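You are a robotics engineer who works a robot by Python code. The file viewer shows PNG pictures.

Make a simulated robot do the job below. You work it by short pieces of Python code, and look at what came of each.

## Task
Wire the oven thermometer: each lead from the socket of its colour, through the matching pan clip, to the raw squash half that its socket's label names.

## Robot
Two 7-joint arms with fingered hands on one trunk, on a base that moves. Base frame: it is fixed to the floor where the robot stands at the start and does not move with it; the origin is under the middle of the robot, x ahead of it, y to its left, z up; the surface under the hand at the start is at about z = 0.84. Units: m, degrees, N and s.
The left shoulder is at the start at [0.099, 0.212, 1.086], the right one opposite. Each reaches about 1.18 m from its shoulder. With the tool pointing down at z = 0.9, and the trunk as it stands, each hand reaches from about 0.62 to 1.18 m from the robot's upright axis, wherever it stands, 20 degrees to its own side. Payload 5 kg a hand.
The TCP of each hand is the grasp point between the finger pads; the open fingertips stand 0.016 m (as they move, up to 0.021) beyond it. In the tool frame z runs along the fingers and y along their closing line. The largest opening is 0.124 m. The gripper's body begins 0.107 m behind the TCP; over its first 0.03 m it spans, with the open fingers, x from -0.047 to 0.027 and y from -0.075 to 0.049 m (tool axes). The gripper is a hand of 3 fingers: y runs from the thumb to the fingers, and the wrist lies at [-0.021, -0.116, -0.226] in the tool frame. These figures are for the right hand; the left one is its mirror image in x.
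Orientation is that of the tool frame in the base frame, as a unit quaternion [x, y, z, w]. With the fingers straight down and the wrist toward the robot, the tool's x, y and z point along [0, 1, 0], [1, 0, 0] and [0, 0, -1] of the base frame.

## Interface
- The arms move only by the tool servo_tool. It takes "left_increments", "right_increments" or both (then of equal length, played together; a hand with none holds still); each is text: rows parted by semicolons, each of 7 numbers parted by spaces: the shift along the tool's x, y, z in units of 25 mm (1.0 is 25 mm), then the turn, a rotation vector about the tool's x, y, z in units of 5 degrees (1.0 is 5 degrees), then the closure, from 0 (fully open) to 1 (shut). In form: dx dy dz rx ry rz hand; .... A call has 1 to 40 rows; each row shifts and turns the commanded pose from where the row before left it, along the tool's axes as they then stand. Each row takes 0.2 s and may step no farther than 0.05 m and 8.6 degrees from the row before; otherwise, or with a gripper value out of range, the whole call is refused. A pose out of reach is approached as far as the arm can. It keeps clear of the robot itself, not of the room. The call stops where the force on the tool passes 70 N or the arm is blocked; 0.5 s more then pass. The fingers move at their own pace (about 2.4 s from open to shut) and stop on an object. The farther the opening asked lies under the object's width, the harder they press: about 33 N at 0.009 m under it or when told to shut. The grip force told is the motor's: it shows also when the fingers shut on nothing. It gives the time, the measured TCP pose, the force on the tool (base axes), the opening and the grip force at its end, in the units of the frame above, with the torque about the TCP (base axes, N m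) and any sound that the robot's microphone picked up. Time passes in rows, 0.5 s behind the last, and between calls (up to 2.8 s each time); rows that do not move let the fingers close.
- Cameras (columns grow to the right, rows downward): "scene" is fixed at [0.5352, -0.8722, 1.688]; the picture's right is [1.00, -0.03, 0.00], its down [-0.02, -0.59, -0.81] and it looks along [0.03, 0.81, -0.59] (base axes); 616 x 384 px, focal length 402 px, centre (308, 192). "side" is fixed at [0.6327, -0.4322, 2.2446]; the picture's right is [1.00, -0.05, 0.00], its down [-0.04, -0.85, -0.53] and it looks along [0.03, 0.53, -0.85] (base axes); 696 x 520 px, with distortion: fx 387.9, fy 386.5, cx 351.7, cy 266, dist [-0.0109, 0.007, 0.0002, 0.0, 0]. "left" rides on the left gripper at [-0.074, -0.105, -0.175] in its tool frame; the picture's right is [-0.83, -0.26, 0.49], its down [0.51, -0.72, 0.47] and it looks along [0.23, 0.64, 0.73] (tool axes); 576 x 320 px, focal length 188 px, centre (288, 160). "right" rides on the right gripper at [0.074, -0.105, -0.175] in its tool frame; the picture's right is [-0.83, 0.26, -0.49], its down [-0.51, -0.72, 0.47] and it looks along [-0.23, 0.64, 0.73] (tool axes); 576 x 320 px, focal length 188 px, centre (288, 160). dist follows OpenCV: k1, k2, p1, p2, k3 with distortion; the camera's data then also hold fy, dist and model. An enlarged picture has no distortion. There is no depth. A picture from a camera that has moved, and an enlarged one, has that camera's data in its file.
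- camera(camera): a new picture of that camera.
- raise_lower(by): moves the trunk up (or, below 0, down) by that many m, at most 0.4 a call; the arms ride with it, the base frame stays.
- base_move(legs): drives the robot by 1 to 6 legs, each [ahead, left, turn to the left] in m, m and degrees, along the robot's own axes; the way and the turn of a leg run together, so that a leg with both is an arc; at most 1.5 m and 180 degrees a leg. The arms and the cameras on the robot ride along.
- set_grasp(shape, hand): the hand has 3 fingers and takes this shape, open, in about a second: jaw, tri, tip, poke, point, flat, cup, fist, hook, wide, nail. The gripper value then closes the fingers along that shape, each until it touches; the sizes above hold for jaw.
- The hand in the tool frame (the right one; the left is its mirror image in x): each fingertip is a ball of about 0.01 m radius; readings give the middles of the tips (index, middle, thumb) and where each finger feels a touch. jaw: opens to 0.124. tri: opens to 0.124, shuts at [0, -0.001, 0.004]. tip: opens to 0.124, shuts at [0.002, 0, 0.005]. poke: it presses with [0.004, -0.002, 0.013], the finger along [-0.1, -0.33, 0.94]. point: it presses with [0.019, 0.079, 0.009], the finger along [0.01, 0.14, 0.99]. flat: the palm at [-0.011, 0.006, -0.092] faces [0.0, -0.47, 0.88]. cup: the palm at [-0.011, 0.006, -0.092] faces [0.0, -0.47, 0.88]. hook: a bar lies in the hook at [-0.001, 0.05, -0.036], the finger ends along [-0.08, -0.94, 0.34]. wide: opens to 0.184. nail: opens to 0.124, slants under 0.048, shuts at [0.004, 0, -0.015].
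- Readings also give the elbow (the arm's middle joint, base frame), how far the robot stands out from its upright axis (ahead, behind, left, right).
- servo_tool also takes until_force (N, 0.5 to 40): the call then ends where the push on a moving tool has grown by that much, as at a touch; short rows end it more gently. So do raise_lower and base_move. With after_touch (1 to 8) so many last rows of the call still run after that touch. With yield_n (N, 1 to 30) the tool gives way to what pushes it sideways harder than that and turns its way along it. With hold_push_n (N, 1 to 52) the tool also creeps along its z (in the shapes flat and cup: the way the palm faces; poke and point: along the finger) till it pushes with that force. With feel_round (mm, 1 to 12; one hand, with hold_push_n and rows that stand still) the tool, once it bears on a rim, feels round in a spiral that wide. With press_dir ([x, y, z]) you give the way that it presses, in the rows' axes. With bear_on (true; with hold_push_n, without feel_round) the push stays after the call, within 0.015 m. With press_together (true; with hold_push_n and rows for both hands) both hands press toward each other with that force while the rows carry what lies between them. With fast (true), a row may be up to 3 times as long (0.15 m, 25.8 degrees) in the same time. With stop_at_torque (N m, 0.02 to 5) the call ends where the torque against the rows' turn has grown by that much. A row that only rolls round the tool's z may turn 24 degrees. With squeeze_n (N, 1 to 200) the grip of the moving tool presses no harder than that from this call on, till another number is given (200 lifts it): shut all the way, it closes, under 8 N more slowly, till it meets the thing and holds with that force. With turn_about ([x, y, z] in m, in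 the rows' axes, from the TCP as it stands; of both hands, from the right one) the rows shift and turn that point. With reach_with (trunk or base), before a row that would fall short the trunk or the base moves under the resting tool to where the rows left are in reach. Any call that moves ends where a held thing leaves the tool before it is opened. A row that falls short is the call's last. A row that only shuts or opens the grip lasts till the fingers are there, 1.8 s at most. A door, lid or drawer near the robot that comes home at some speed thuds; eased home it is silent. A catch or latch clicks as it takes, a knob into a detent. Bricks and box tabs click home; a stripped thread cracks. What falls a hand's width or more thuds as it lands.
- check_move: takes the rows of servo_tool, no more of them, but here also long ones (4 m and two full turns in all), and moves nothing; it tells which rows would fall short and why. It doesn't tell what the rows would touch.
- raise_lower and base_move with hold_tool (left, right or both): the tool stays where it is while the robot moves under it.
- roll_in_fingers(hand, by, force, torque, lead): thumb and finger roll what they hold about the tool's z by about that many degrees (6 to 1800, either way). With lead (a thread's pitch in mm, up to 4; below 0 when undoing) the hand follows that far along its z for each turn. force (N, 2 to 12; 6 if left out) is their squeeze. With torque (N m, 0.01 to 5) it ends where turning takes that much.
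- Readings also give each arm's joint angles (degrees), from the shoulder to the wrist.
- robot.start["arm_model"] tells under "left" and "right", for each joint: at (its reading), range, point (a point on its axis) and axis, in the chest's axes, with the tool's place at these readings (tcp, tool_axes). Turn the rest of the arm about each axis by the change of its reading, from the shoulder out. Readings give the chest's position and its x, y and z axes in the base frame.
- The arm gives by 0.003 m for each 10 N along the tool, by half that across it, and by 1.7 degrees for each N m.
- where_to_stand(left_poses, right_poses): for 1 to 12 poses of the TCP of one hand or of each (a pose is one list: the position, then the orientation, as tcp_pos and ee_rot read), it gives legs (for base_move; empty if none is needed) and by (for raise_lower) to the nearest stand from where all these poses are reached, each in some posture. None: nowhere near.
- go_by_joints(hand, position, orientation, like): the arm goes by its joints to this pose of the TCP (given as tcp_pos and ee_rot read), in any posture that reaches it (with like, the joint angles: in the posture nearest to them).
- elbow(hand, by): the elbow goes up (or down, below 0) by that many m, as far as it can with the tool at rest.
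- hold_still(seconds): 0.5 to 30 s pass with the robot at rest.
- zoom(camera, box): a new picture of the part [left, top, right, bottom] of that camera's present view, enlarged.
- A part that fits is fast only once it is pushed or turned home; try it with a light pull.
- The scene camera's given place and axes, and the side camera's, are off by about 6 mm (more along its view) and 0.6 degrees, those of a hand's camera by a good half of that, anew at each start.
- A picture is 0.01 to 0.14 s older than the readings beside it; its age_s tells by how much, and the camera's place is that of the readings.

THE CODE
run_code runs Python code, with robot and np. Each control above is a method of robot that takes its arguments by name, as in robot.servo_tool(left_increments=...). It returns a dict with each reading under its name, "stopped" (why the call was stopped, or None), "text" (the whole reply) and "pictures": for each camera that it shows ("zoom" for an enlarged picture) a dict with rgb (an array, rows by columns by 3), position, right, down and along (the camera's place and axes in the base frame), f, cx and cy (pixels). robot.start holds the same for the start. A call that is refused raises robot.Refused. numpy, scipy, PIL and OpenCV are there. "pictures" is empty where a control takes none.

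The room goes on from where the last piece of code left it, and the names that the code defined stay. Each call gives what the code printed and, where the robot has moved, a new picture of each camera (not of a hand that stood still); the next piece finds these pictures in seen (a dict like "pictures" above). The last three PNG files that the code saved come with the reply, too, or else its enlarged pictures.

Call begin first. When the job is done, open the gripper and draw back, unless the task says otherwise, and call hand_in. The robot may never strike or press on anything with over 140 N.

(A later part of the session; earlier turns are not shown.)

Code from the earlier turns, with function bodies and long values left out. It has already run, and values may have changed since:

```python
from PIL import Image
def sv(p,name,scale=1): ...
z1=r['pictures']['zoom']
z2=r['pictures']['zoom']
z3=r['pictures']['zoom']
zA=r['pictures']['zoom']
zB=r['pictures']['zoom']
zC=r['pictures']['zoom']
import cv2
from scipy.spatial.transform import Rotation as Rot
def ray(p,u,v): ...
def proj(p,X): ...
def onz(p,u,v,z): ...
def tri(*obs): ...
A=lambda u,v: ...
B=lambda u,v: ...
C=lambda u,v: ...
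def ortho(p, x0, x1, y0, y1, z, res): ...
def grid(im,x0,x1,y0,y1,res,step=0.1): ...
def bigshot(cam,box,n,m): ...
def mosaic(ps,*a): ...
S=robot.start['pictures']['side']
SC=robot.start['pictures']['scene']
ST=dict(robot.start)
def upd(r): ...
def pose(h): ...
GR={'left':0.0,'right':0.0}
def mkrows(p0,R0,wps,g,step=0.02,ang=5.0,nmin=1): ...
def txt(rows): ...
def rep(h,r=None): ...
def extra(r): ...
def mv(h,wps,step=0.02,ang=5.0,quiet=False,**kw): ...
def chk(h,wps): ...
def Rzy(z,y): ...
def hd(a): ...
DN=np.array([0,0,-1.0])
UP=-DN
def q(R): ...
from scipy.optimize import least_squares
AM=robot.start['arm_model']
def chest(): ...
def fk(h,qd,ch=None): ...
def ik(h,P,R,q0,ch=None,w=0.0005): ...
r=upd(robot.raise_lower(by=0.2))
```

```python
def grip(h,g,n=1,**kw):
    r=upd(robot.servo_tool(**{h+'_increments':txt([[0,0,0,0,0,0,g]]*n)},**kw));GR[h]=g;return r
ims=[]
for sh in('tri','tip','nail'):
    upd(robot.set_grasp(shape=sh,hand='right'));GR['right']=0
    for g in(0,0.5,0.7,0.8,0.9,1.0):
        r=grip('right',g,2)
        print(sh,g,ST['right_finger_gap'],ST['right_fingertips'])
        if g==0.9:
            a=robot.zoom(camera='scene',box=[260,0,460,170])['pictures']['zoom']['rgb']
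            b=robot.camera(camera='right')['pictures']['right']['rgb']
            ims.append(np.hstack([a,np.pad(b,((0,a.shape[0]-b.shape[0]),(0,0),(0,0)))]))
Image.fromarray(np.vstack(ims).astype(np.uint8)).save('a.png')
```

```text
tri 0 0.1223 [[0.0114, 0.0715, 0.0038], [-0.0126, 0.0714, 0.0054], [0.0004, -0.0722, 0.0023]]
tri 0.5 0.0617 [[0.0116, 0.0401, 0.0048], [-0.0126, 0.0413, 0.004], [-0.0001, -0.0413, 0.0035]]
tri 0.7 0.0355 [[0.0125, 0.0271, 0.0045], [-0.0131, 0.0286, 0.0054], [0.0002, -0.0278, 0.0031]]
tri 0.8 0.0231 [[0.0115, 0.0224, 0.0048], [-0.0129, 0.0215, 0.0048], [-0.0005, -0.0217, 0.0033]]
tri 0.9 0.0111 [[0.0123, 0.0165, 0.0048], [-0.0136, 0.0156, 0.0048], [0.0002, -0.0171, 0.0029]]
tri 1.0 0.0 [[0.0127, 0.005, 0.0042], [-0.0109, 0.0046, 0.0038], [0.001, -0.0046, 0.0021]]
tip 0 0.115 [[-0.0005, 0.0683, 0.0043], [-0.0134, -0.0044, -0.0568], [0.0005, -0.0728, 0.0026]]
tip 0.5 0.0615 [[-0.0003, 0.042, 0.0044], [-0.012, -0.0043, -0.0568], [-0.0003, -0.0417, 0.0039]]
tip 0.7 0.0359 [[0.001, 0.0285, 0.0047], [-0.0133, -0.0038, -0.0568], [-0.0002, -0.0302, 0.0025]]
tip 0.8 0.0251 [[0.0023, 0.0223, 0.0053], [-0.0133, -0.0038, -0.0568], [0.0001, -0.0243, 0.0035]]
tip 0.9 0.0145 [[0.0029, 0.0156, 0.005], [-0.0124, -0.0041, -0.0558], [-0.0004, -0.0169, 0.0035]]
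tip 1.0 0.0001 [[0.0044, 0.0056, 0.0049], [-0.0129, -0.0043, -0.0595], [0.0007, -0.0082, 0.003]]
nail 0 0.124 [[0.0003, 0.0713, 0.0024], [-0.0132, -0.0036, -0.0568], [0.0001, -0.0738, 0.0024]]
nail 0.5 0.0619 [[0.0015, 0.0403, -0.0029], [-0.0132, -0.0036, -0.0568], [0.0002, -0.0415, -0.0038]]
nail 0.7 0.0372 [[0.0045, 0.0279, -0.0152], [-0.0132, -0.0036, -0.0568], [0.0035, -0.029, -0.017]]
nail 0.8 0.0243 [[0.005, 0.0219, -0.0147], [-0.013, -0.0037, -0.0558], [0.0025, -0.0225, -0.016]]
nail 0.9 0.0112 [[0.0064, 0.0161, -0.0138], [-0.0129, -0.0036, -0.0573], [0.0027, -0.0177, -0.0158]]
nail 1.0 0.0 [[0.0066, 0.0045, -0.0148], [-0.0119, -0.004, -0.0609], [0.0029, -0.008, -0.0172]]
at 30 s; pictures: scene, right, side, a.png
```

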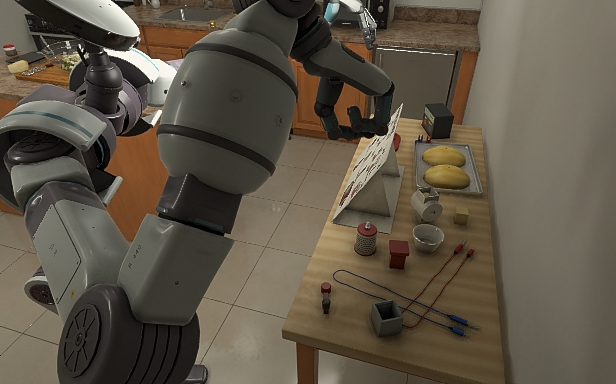

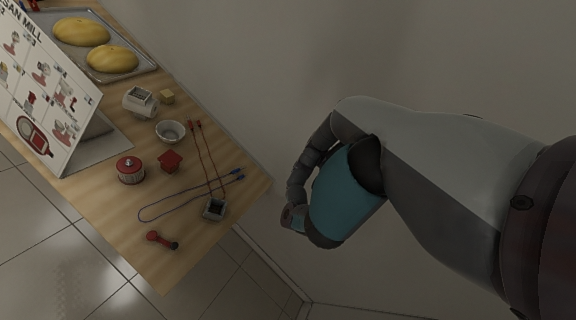

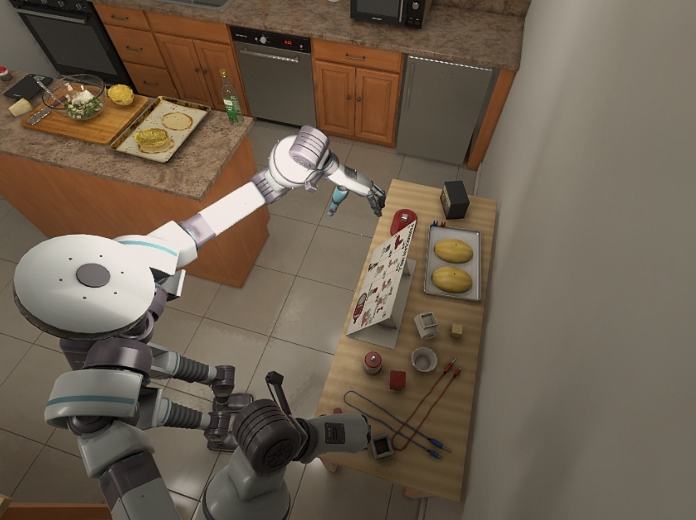

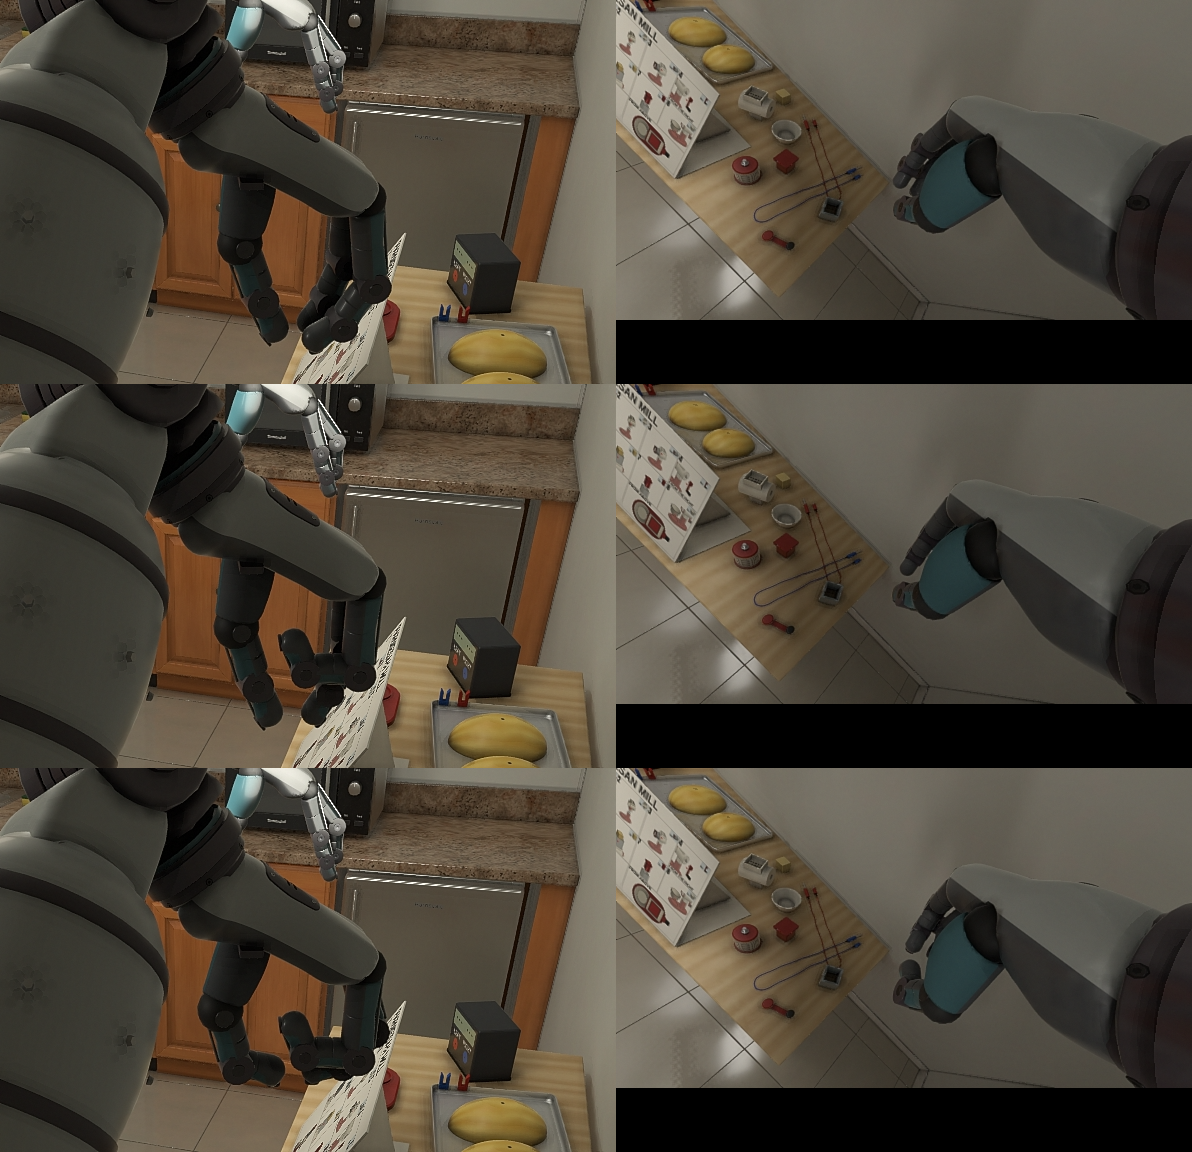

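```python
upd(robot.set_grasp(shape='tip',hand='right'));GR['right']=0
upd(robot.set_grasp(shape='tip',hand='left'));GR['left']=0
TH=-19.0
W=hd(TH);U=hd(TH+90)
def T(u,w,z): return U*u+W*w+UP*z
def uw(p): p=np.array(p);return np.array([p@U,p@W,p[2]])
def drive(*tg,**kw):
    x,y,h=ST['robot x, y, heading'];legs=[]
    for (X,Y,H) in tg:
        d=np.array([X-x,Y-y,0])
        legs.append([float(d@hd(h)),float(d@hd(h+90)),float(H-h)]);x,y,h=X,Y,H
    r=upd(robot.base_move(legs=legs,**kw));extra(r);print(ST['robot x, y, heading'],r['stopped'],ST['stands out']);return r
a=T(0.02,0.06,0);b=T(0.72,0.08,0)
drive((a[0],a[1],TH),(b[0],b[1],TH))
rep('left');rep('right');print(ST['chest position'])
```

```text
[0.308, 0.6435, -19.2] None [0.762, 0.26, 0.652, 0.697]
left p [1.0564 0.7125 1.3592] z [-0.002 -0.001 -1.   ] y [ 0.944 -0.33  -0.001] F [0.3, -0.4, -0.8] gap 0.1161 gf 0.0 elbow [0.862, 1.0312, 1.2356] q [100.2, 47.9, -29.2, 107.7, 63.7, -115.2, 36.5]
right p [0.7935 0.1416 1.3823] z [-0.003  0.    -1.   ] y [ 0.944 -0.329 -0.003] F [-0.2, 0.1, 0.6] gap 0.1132 gf 0.2 elbow [0.429, -0.0459, 1.3026] q [111.6, 57.3, -42.0, 113.7, -103.3, 110.4, -134.5]
[0.3483, 0.623, 1.29]
at 41 s; pictures: scene, right, left, side
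```

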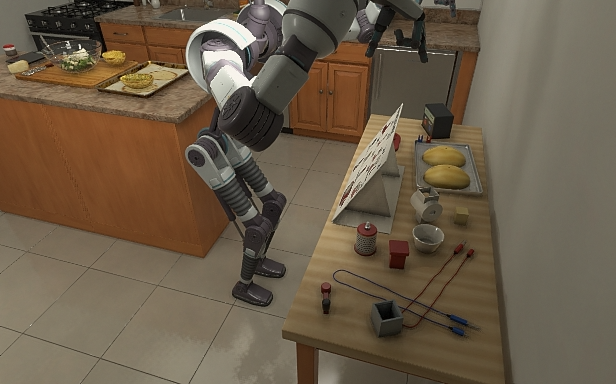

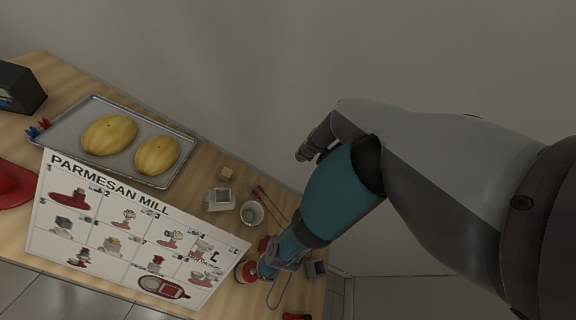

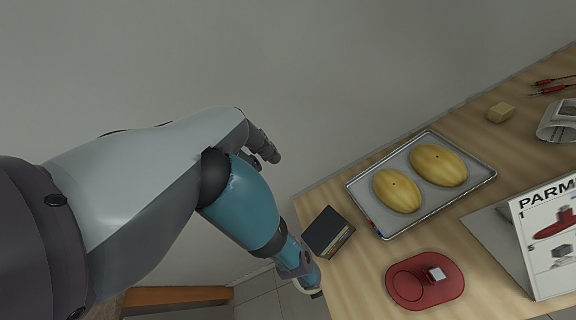

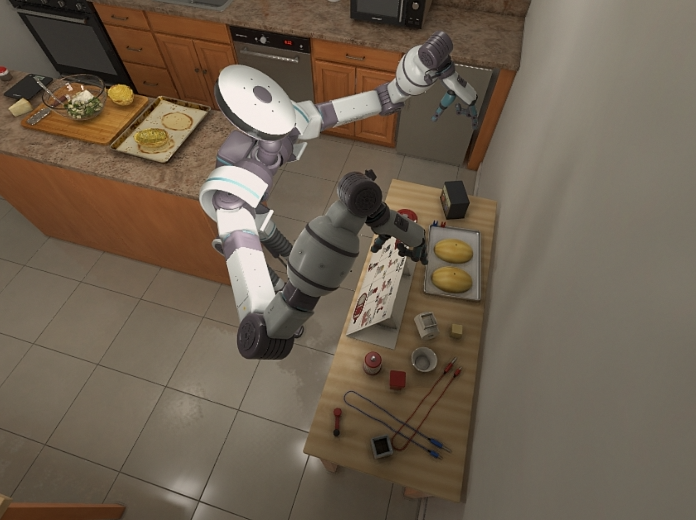

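```python
CAMP={'left':np.array([-0.074,-0.105,-0.175]),'right':np.array([0.074,-0.105,-0.175])}
def full(cam): return robot.camera(camera=cam)['pictures'][cam]
def look(cam,X,half=48,f=None):
    f=f or full(cam)
    u,v=proj(f,X);H,Wd=f['rgb'].shape[:2]
    hv=half*H/Wd
    u=np.clip(u,half,Wd-half);v=np.clip(v,hv,H-hv)
    p=robot.zoom(camera=cam,box=[float(u-half),float(v-hv),float(u+half),float(v+hv)])['pictures']['zoom']
    p=dict(p);p['cam']=cam
    if cam in('left','right'): p['tcp']=pose(cam)
    return p
def tile(ps,name,cols=2,scale=1.0,gain=1.0):
    ims=[np.asarray(p['rgb'] if isinstance(p,dict) else p).astype(np.uint8) for p in ps]
    H=max(i.shape[0] for i in ims);Wd=max(i.shape[1] for i in ims)
    ims=[np.pad(i,((0,H-i.shape[0]),(0,Wd-i.shape[1]),(0,0))) for i in ims]
    while len(ims)%cols: ims.append(np.zeros_like(ims[0]))
    im=np.vstack([np.hstack(ims[i:i+cols]) for i in range(0,len(ims),cols)])
    if gain!=1: im=(255*(im/255.)**(1/gain)).astype(np.uint8)
    sv({'rgb':im},name,scale)
PT={'sR':np.array([1.122,0.78,0.874]),'sB':np.array([1.124,0.72,0.874]),'cB':np.array([1.065,0.645,0.875]),'cR':np.array([1.10,0.637,0.875]),'hL':np.array([1.122,0.495,0.9]),'hR':np.array([1.088,0.35,0.9])}
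wp=[(T(1.2,0.72,1.2),Rzy(DN,W)),(T(1.22,0.72,0.98),Rzy(DN,W))]
print(chk('left',wp)['text'])
```

```text
every row is in reach
left fingertips at the last pose, as now bent (base frame): [[1.144, 0.895, 0.977], [1.078, 0.933, 1.037], [1.009, 0.943, 0.978]]
at 43 s; pictures: scene, side
```

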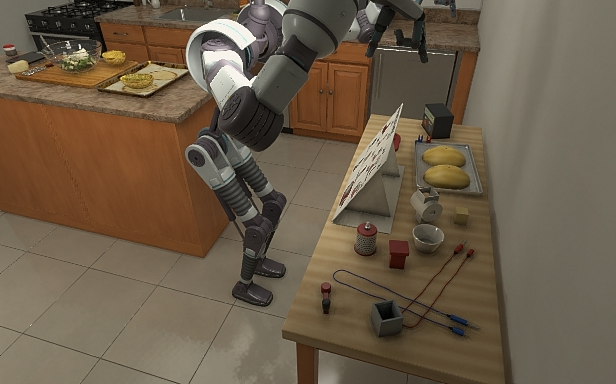

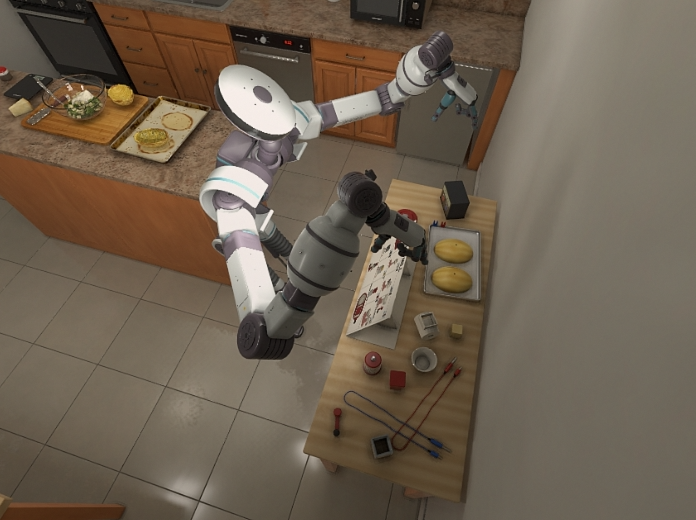

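```python
V={}
def survey(name,cam,keys,half=48):
    upd(robot.hold_still(seconds=0.6))
    f=full(cam)
    V[name]={k:look(cam,PT[k],half,f) for k in keys}
    return [V[name][k] for k in keys]
PT['sock']=(PT['sR']+PT['sB'])/2;PT['clips']=(PT['cR']+PT['cB'])/2
v0=survey('v0','left',['sock','clips','hL','hR'])
mv('left',wp)
v1=survey('v1','left',['sock','clips','hL','hR'])
tile(v0,'a.png');tile(v1,'b.png')
```

```text
left joints allow a turn about the tool's z of: [190.0, -140.0]
left p [1.0766 0.9193 0.9818] z [-0.004 -0.001 -1.   ] y [ 0.947 -0.322 -0.004] F [-0.2, 0.3, -0.2] gap 0.1161 gf 0.0 elbow [0.6365, 1.2526, 1.2666] q [58.8, 88.7, -44.1, 113.3, 66.5, -49.9, 33.0]
at 54 s; pictures: scene, left, side, a.png, b.png
```

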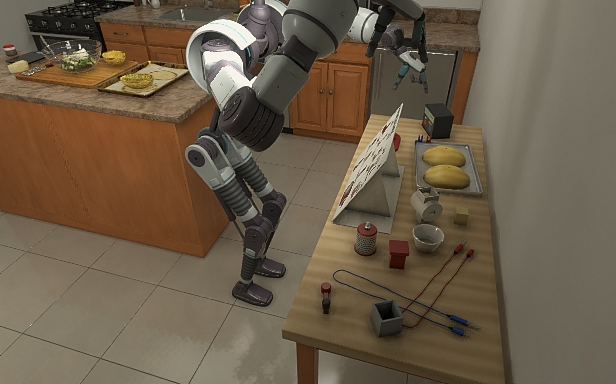

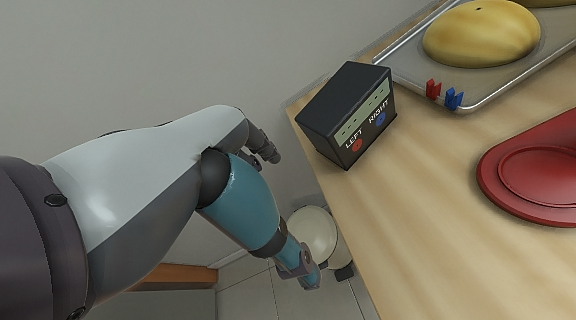

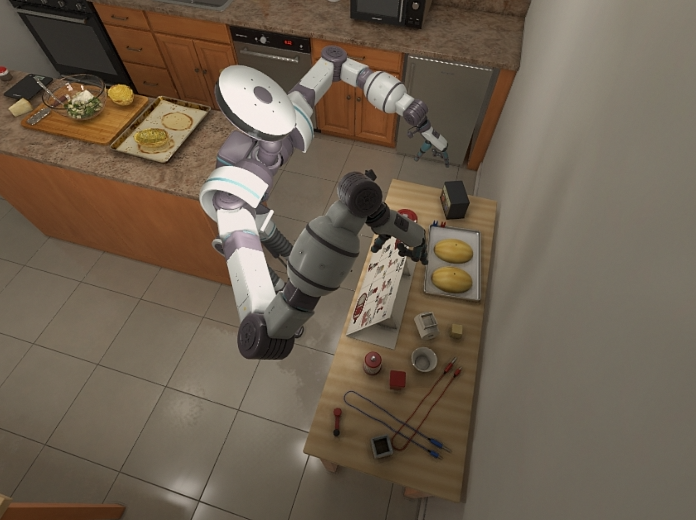

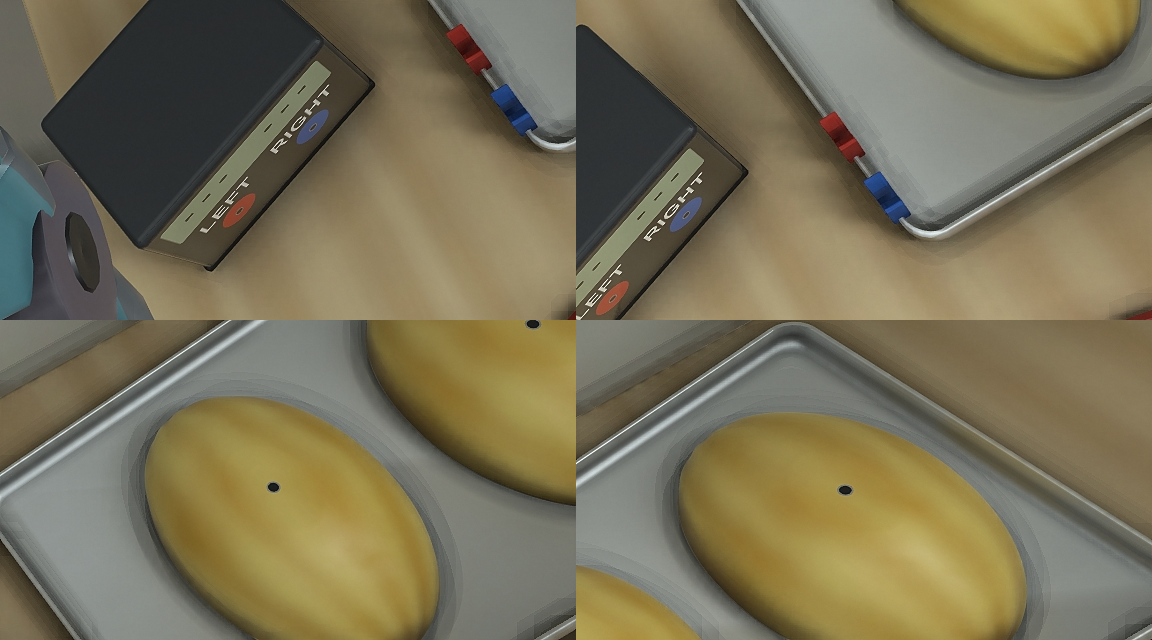

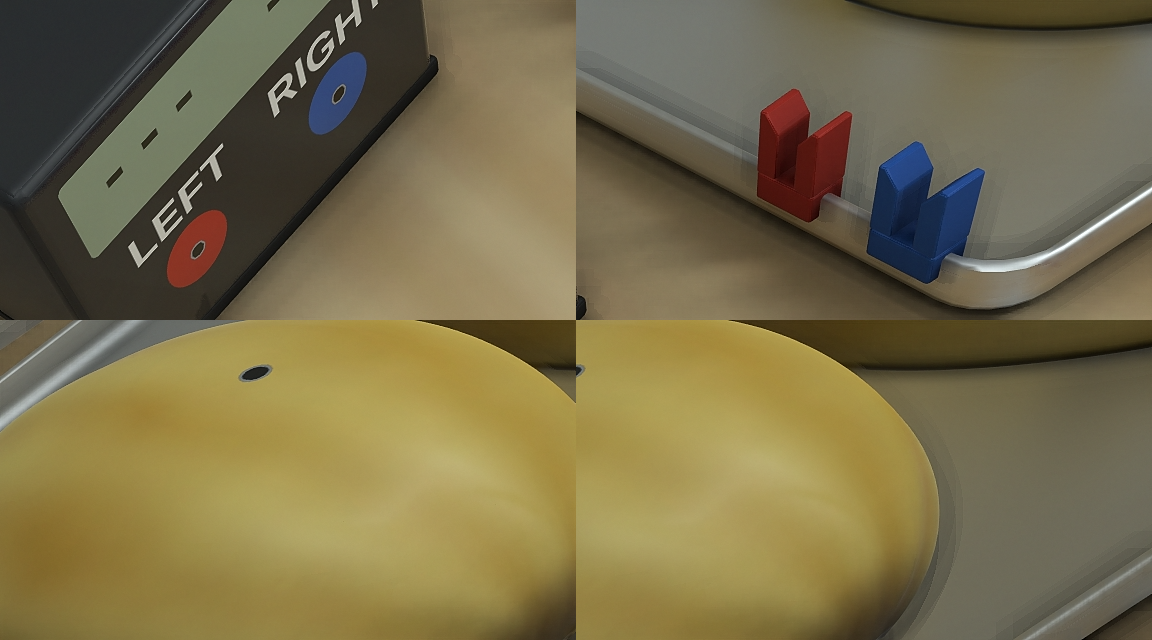

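```python
def Rlean(a_head,phi,s):
    # object axis a horizontal at heading a_head; hand leans back by phi; s=+1: a on the +x side of the tool, -1: on the -x side
    a=hd(a_head);z=DN*np.cos(np.radians(phi))+a*np.sin(np.radians(phi))
    return Rzy(z,hd(a_head-90*s))
wp=[(np.array([1.03,0.80,1.02]),Rlean(2,25,1))]
print(chk('left',wp)['text'])
mv('left',wp)
v2=survey('v2','left',['sock','clips','hL','hR']);tile(v2,'a.png')
wp=[(T(1.0,0.90,1.08),Rzy(DN,W))]
print(chk('left',wp)['text'])
mv('left',wp)
v3=survey('v3','left',['sock','clips','hL','hR']);tile(v3,'b.png')
v4=survey('v4','right',['sock','clips','hL','hR']);tile(v4,'c.png')
```

```text
every row is in reach
left fingertips at the last pose, as now bent (base frame): [[1.033, 0.729, 1.016], [1.018, 0.803, 1.077], [1.029, 0.872, 1.018]]
left joints allow a turn about the tool's z of: [170.0, -140.0]
left p [1.0305 0.7995 1.0196] z [ 0.427  0.015 -0.904] y [ 0.035 -0.999 -0.   ] F [0.2, -0.4, -0.3] gap 0.1161 gf 0.0 elbow [0.655, 1.2407, 1.2446] q [62.5, 84.4, -43.5, 119.7, 89.7, -45.2, -46.0]
every row is in reach
left fingertips at the last pose, as now bent (base frame): [[1.243, 0.628, 1.077], [1.177, 0.665, 1.137], [1.108, 0.675, 1.078]]
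left joints allow a turn about the tool's z of: [190.0, -150.0]
left p [1.1775 0.6508 1.08  ] z [-0.001  0.002 -1.   ] y [ 0.946 -0.325 -0.002] F [0.0, -0.2, 1.0] gap 0.1161 gf 0.1 elbow [0.8354, 1.0431, 1.1389] q [83.0, 48.9, -44.7, 99.9, 50.3, -84.2, 36.3]
at 70 s; pictures: scene, left, side, a.png, b.png, c.png
```

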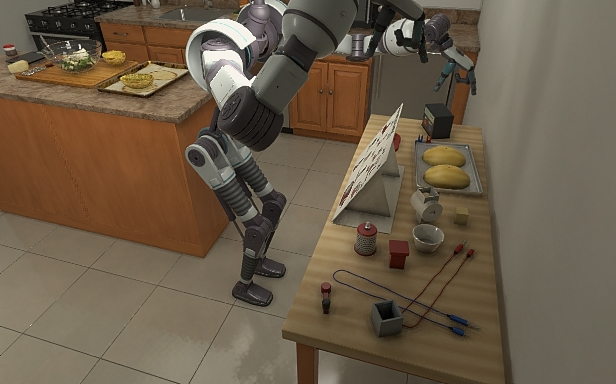

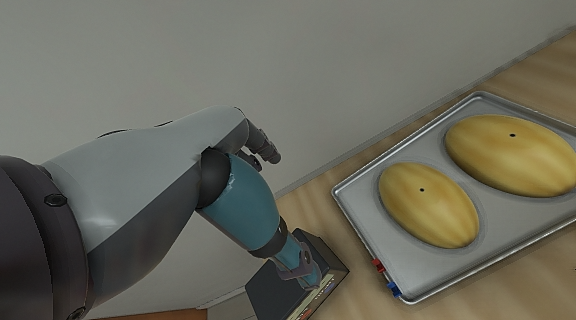

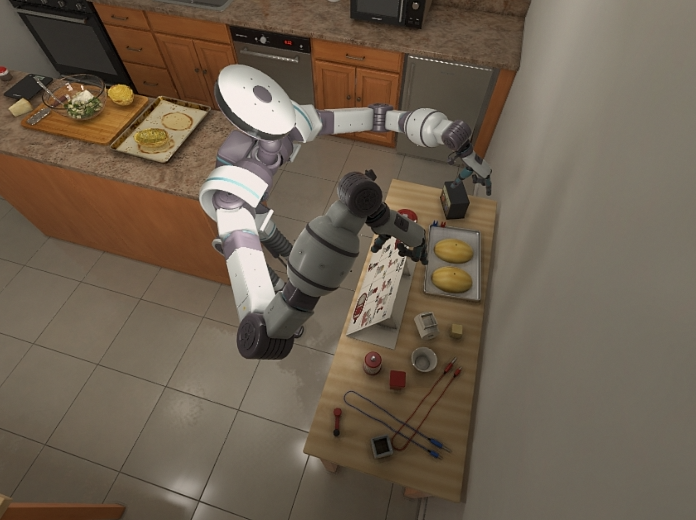

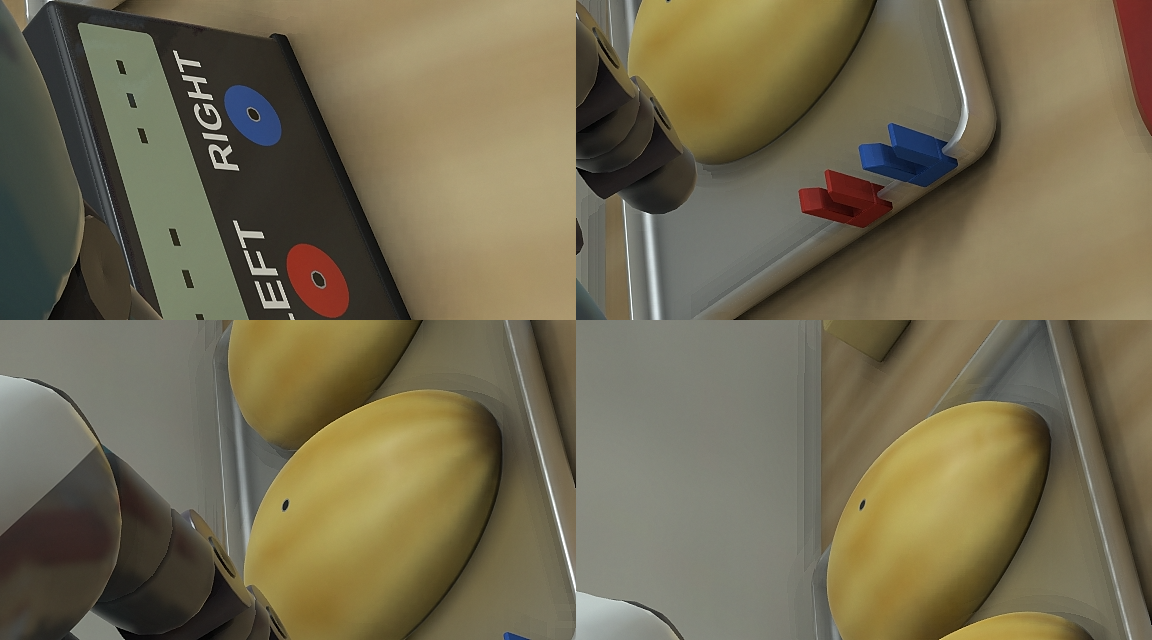

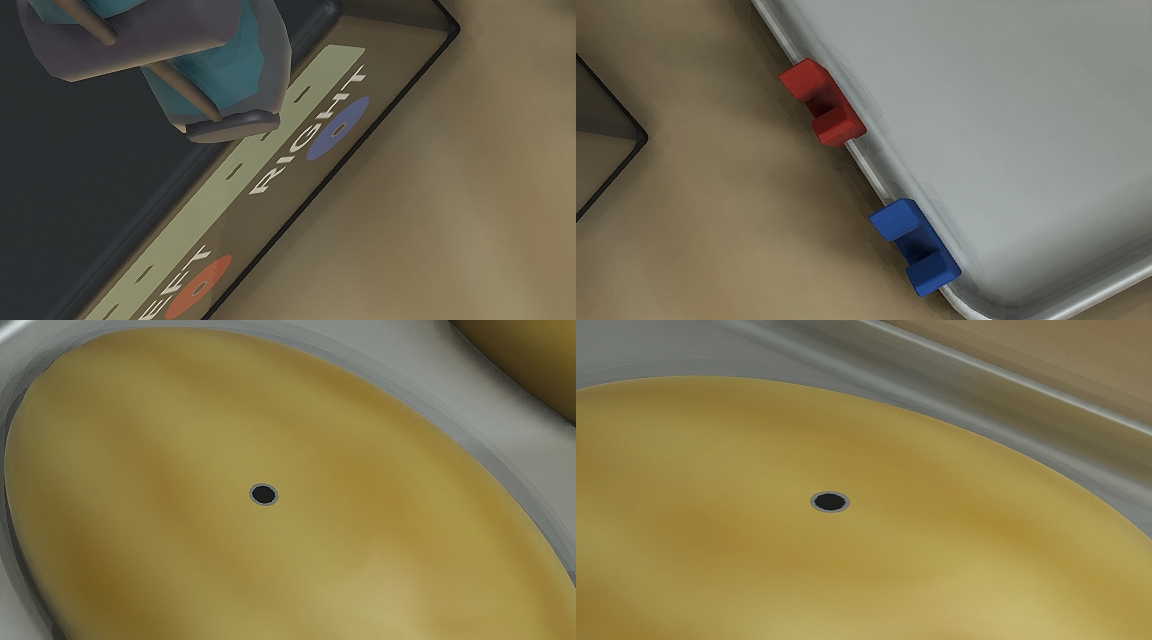

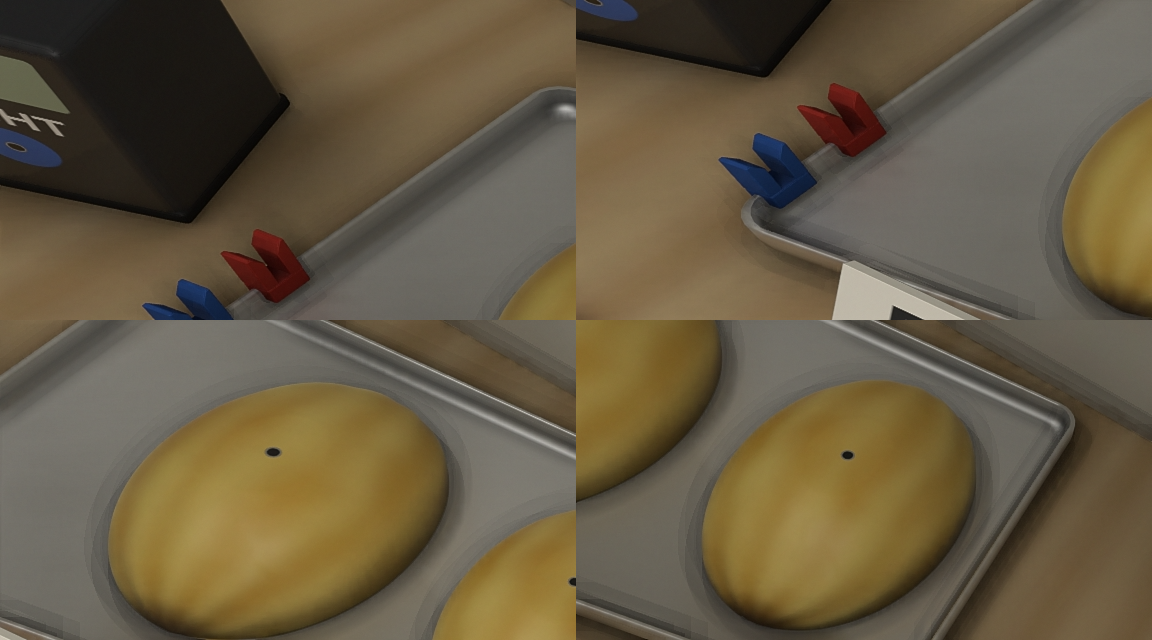

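```python
from scipy import ndimage as ndi
def blob(p,u,v,r=20):
    g=np.asarray(p['rgb']).astype(float).max(2)
    u0,v0=int(round(u)),int(round(v))
    a,b=max(v0-r,0),max(u0-r,0)
    s=g[a:v0+r+1,b:u0+r+1]
    c=g[v0-1:v0+2,u0-1:u0+2].min()
    best=None
    for th in(c+18,c+12,c+8):
        lab,n=ndi.label(s<th)
        l=lab[v0-a-1:v0-a+2,u0-b-1:u0-b+2].max()
        m=lab==l
        if m[0].any() or m[-1].any() or m[:,0].any() or m[:,-1].any(): continue
        yy,xx=np.nonzero(m);best=(xx.mean()+b,yy.mean()+a);break
    return best if best is not None and np.hypot(best[0]-u,best[1]-v)<3 else (u,v)
OBS=[]
def add(name,p,u,v,ref=True):
    if ref: u,v=blob(p,u,v)
    OBS.append((name,p,u,v))
add('sR',v0[0],240,210);add('sB',v0[0],312,127);add('hL',v0[2],273,167);add('hR',v0[3],269,170)
add('sR',v1[0],197,249);add('sB',v1[0],338,93);add('hL',v1[2],256,53)
add('sR',v2[0],318,280);add('sB',v2[0],253,115);add('hL',v2[2],285,185);add('hR',v2[3],286,185)
add('sR',v3[0],199,289);add('sB',v3[0],339,130);add('hL',v3[2],263,174);add('hR',v3[3],254,182)
add('sB',v4[0],16,147);add('hL',v4[2],273,132);add('hR',v4[3],271,135)
zA['cam']='scene';z2['cam']='scene';zB['cam']='side';z1['cam']='side';z3['cam']='side';zC['cam']='scene'
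add('sR',*A(336,257),False);add('sB',*A(381,321),False);add('hL',*A(560,537));add('hR',z2,323,271)
add('sR',*B(361,225),False);add('sB',*B(388,318),False);add('hL',*B(486,668),False);add('hR',z1,335,383)
CAL={c:np.zeros(6) for c in('left','right','scene','side')}
def fix(p,cal=None):
    d=(cal or CAL)[p['cam']]
    M=np.stack([p['right'],p['down'],p['along']],1).astype(float)
    Uu,_,Vt=np.linalg.svd(M);M=Uu@Vt
    o=dict(p);o['position']=np.array(p['position'])+M@d[:3];M=M@Rot.from_rotvec(d[3:]).as_matrix()
    o['right'],o['down'],o['along']=M.T
    return o
def bundle(show=True):
    names=sorted({o[0] for o in OBS});cams=list(CAL)
    X0=[tri(*[(fix(p),u,v) for n,p,u,v in OBS if n==k])[0] for k in names]
    def f(x,raw=False):
        cal={c:x[6*i:6*i+6] for i,c in enumerate(cams)};P=dict(zip(names,x[24:].reshape(-1,3)));res=[]
        for n,p,u,v in OBS:
            pf=fix(p,cal);dist=np.linalg.norm(P[n]-pf['position'])
            e=(proj(pf,P[n])-[u,v])/p['f']*dist
            res+=list(e if raw else e/(np.hypot(0.0005,dist*0.002) if p['cam'] in('left','right') else 0.0006))
        if raw: return np.array(res).reshape(-1,2)
        for c in cams:
            s=1 if c in('scene','side') else 0.55
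            res+=list(cal[c][:3]/(0.005*s))+list(cal[c][3:]/np.radians(0.45*s))
        return np.array(res)
    s=least_squares(f,np.r_[np.concatenate([CAL[c] for c in cams]),np.ravel(X0)],x_scale=0.001)
    cov=np.linalg.inv(s.jac.T@s.jac);sd=np.sqrt(np.diag(cov))
    for i,c in enumerate(cams):
        CAL[c]=s.x[6*i:6*i+6];print(c,(CAL[c][:3]*1000).round(1),np.degrees(CAL[c][3:]).round(2),'+-',(sd[6*i:6*i+3]*1000).round(1))
    for i,n in enumerate(names):
        PT[n]=s.x[24+3*i:27+3*i];print(n,PT[n],(sd[24+3*i:27+3*i]*1000).round(1))
    if show:
        for o,e in zip(OBS,f(s.x,True)): print(o[0],o[1]['cam'],(e*1000).round(1),end='; ')
bundle()
```

```text
left [-2.8 -2.6  0.9] [0.13 0.08 0.07] +- [1.5 0.9 2. ]
right [-0.4  2.3  0.6] [-0.19  0.05 -0.23] +- [2.  2.2 2.4]
scene [-0.9  0.1 -0.3] [ 0.4  -0.03  0.05] +- [4.3 4.  4.6]
side [ 0.9  0.  -1.2] [ 0.12  0.13 -0.19] +- [4.6 4.1 4.2]
hL [1.1273 0.5018 0.9026] [0.8 1.1 2.2]
hR [1.093  0.3587 0.9029] [0.9 1.1 2.2]
sB [1.1281 0.7263 0.8786] [0.8 1.  2.3]
sR [1.1253 0.786  0.8789] [0.8 0.9 2.3]
sR left [0.9 0. ]; sB left [0.8 0.4]; hL left [0.5 0.9]; hR left [0.8 1. ]; sR left [-0.1 -0.2]; sB left [-0.  -0.1]; hL left [0.3 0. ]; sR left [0.1 0.3]; sB left [0.2 0.3]; hL left [-0.2 -0.2]; hR left [-0.8 -1.5]; sR left [-0.1 -0.2]; sB left [-0.1 -0.1]; hL left [-0.4 -0. ]; hR left [-0.7 -0.2]; sB right [0.2 0.4]; hL right [-0.1  0.2]; hR right [-0.1 -0. ]; sR scene [-0.1  0. ]; sB scene [ 0.1 -0.1]; hL scene [-0.  0.]; hR scene [-0.   0.1]; sR side [-0.1 -0.1]; sB side [-0.1 -0. ]; hL side [0.2 0.1]; hR side [-0.  0.];
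at 70 s; pictures: none, as the robot has not moved
```

```python
def tr(*obs): 
    X,e=tri(*[(fix(p),u,v) for p,u,v in obs]);return X,(e*1000).round(1)
print('card TL',tr((v4[1],272,262),(z1,192,185),(z2,162,46)))
# clips: outer top edge corners
print('blue front prong top ends',tr((v1[1],983-576,169),(v3[1],921-576,296),(v2[1],892-576,124)),tr((v1[1],966-576,171),(v3[1],948-576,283)))
fR=full('right');fR['cam']='right'
a=look('right',[0.8,0.1,1.1],60,fR);b=look('scene',[0.8,0.1,1.1],60)
tile([a,b],'a.png')
ca,cb=a,b
# clip views in rectified form: look along the pan's length
def plane(p,o,ex,ey,w,h,res):
    s=np.arange(-w/2,w/2,res);t=np.arange(h/2,-h/2,-res);Sx,Ty=np.meshgrid(s,t)
    P=np.array(o)+Sx[...,None]*np.array(ex)+Ty[...,None]*np.array(ey)-np.array(p['position'])
    zz=P@np.array(p['along'])
    u=p['cx']+p['f']*(P@np.array(p['right']))/zz; v=p['cy']+p['f']*(P@np.array(p['down']))/zz
    return cv2.remap(np.asarray(p['rgb']).astype(np.uint8),u.astype(np.float32),v.astype(np.float32),cv2.INTER_CUBIC)
tile([v1[1],v2[1],v3[1],v4[1]],'b.png',scale=1.5,gain=1.3)
```

```text
card TL (array([0.9238, 0.4822, 1.1037]), array([0.7, 0.9, 0.3]))
blue front prong top ends (array([1.0568, 0.6501, 0.8927]), array([1.3, 3.4, 2.6])) (array([1.0593, 0.6459, 0.8884]), array([1.3, 1.3]))
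at 72 s; pictures: a.png, b.png
```

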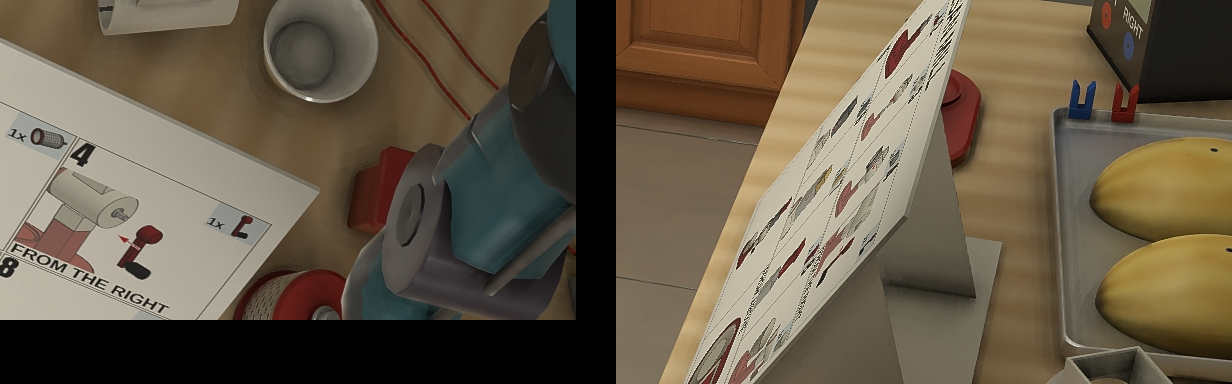

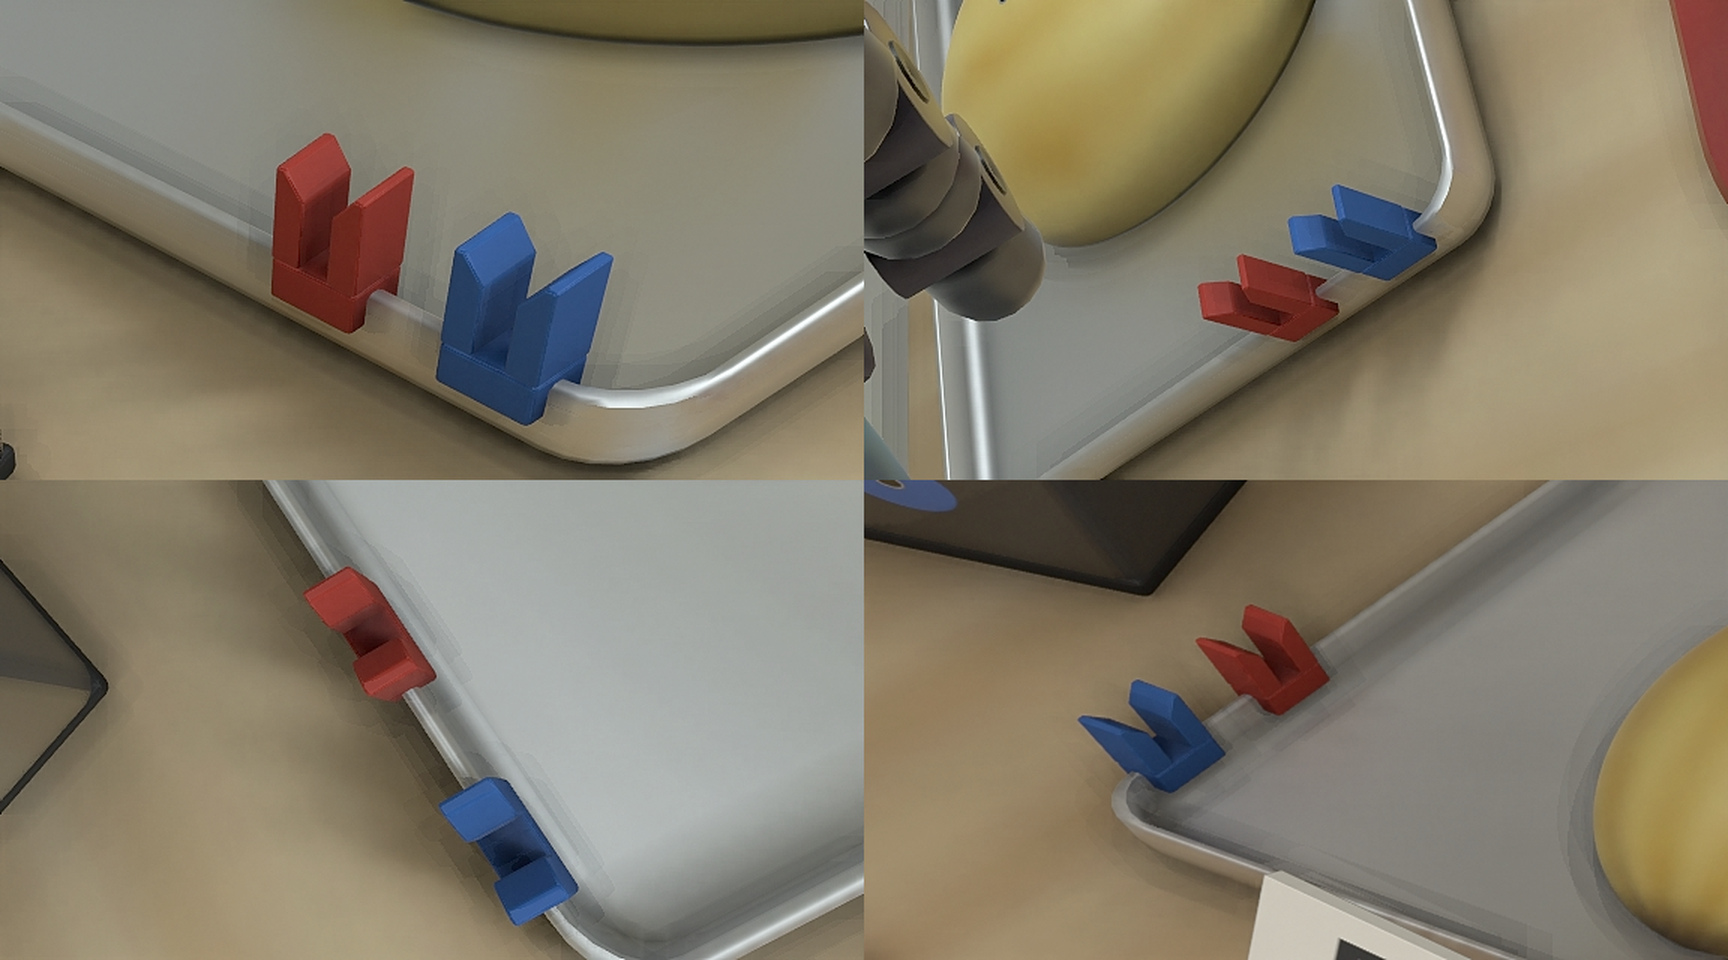

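```python
a1=lambda u,v:(v1[1],u/1.5,v/1.5);a2=lambda u,v:(v2[1],u/1.5-576,v/1.5);a3=lambda u,v:(v3[1],u/1.5,v/1.5-320);a4=lambda u,v:(v4[1],u/1.5-576,v/1.5-320)
bf=[tr(a1(610,254),a2(1339,186),a3(558,903),a4(1091,716)),tr(a1(553,290),a2(1335,206),a3(514,924),a4(1080,720))]
bb=[tr(a1(512,213),a3(479,781),a4(1143,681),a2(1291,217)),tr(a1(457,248),a3(441,804),a4(1133,684),a2(1291,238))]
rf=[tr(a1(411,168),a2(1241,256),a3(404,679),a4(1207,639)),tr(a1(355,204),a2(1241,279),a3(366,696),a4(1197,642))]
rb=[tr(a1(329,134),a3(344,569),a4(1255,605),a2(1201,284)),tr(a1(278,169),a3(306,592),a4(1245,608),a2(1201,306))]
for x in(bf,bb,rf,rb): print(x)
print('slot floor blue',tr(a1(471,353),a2(1366,244)),tr(a1(506,369),a2(1401,252)))
print('card TR',tr((ca,320,190),(cb,907-616,217)))
```

```text
[(array([1.0577, 0.6465, 0.8903]), array([0.4, 2.1, 1.5, 2.5])), (array([1.0599, 0.6519, 0.8881]), array([1.5, 1.9, 0.9, 0.8]))]
[(array([1.0737, 0.6427, 0.8902]), array([0.6, 2.4, 2.3, 2.1])), (array([1.0758, 0.6481, 0.8876]), array([1.6, 1. , 1.1, 2.1]))]
[(array([1.0913, 0.6392, 0.8905]), array([0.5, 1.7, 0.8, 2.1])), (array([1.0942, 0.6447, 0.8874]), array([1.5, 1.6, 0.8, 0.8]))]
[(array([1.1074, 0.6349, 0.89  ]), array([0.8, 2.6, 2.8, 2. ])), (array([1.1099, 0.6407, 0.8871]), array([1.5, 0.8, 0.9, 1.8]))]
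slot floor blue (array([1.0719, 0.6465, 0.8645]), array([2.3, 2.3])) (array([1.0684, 0.6463, 0.8578]), array([1., 1.]))
card TR (array([0.7843, 0.0826, 1.1036]), array([1.3, 1.3]))
at 72 s; pictures: none, as the robot has not moved
```

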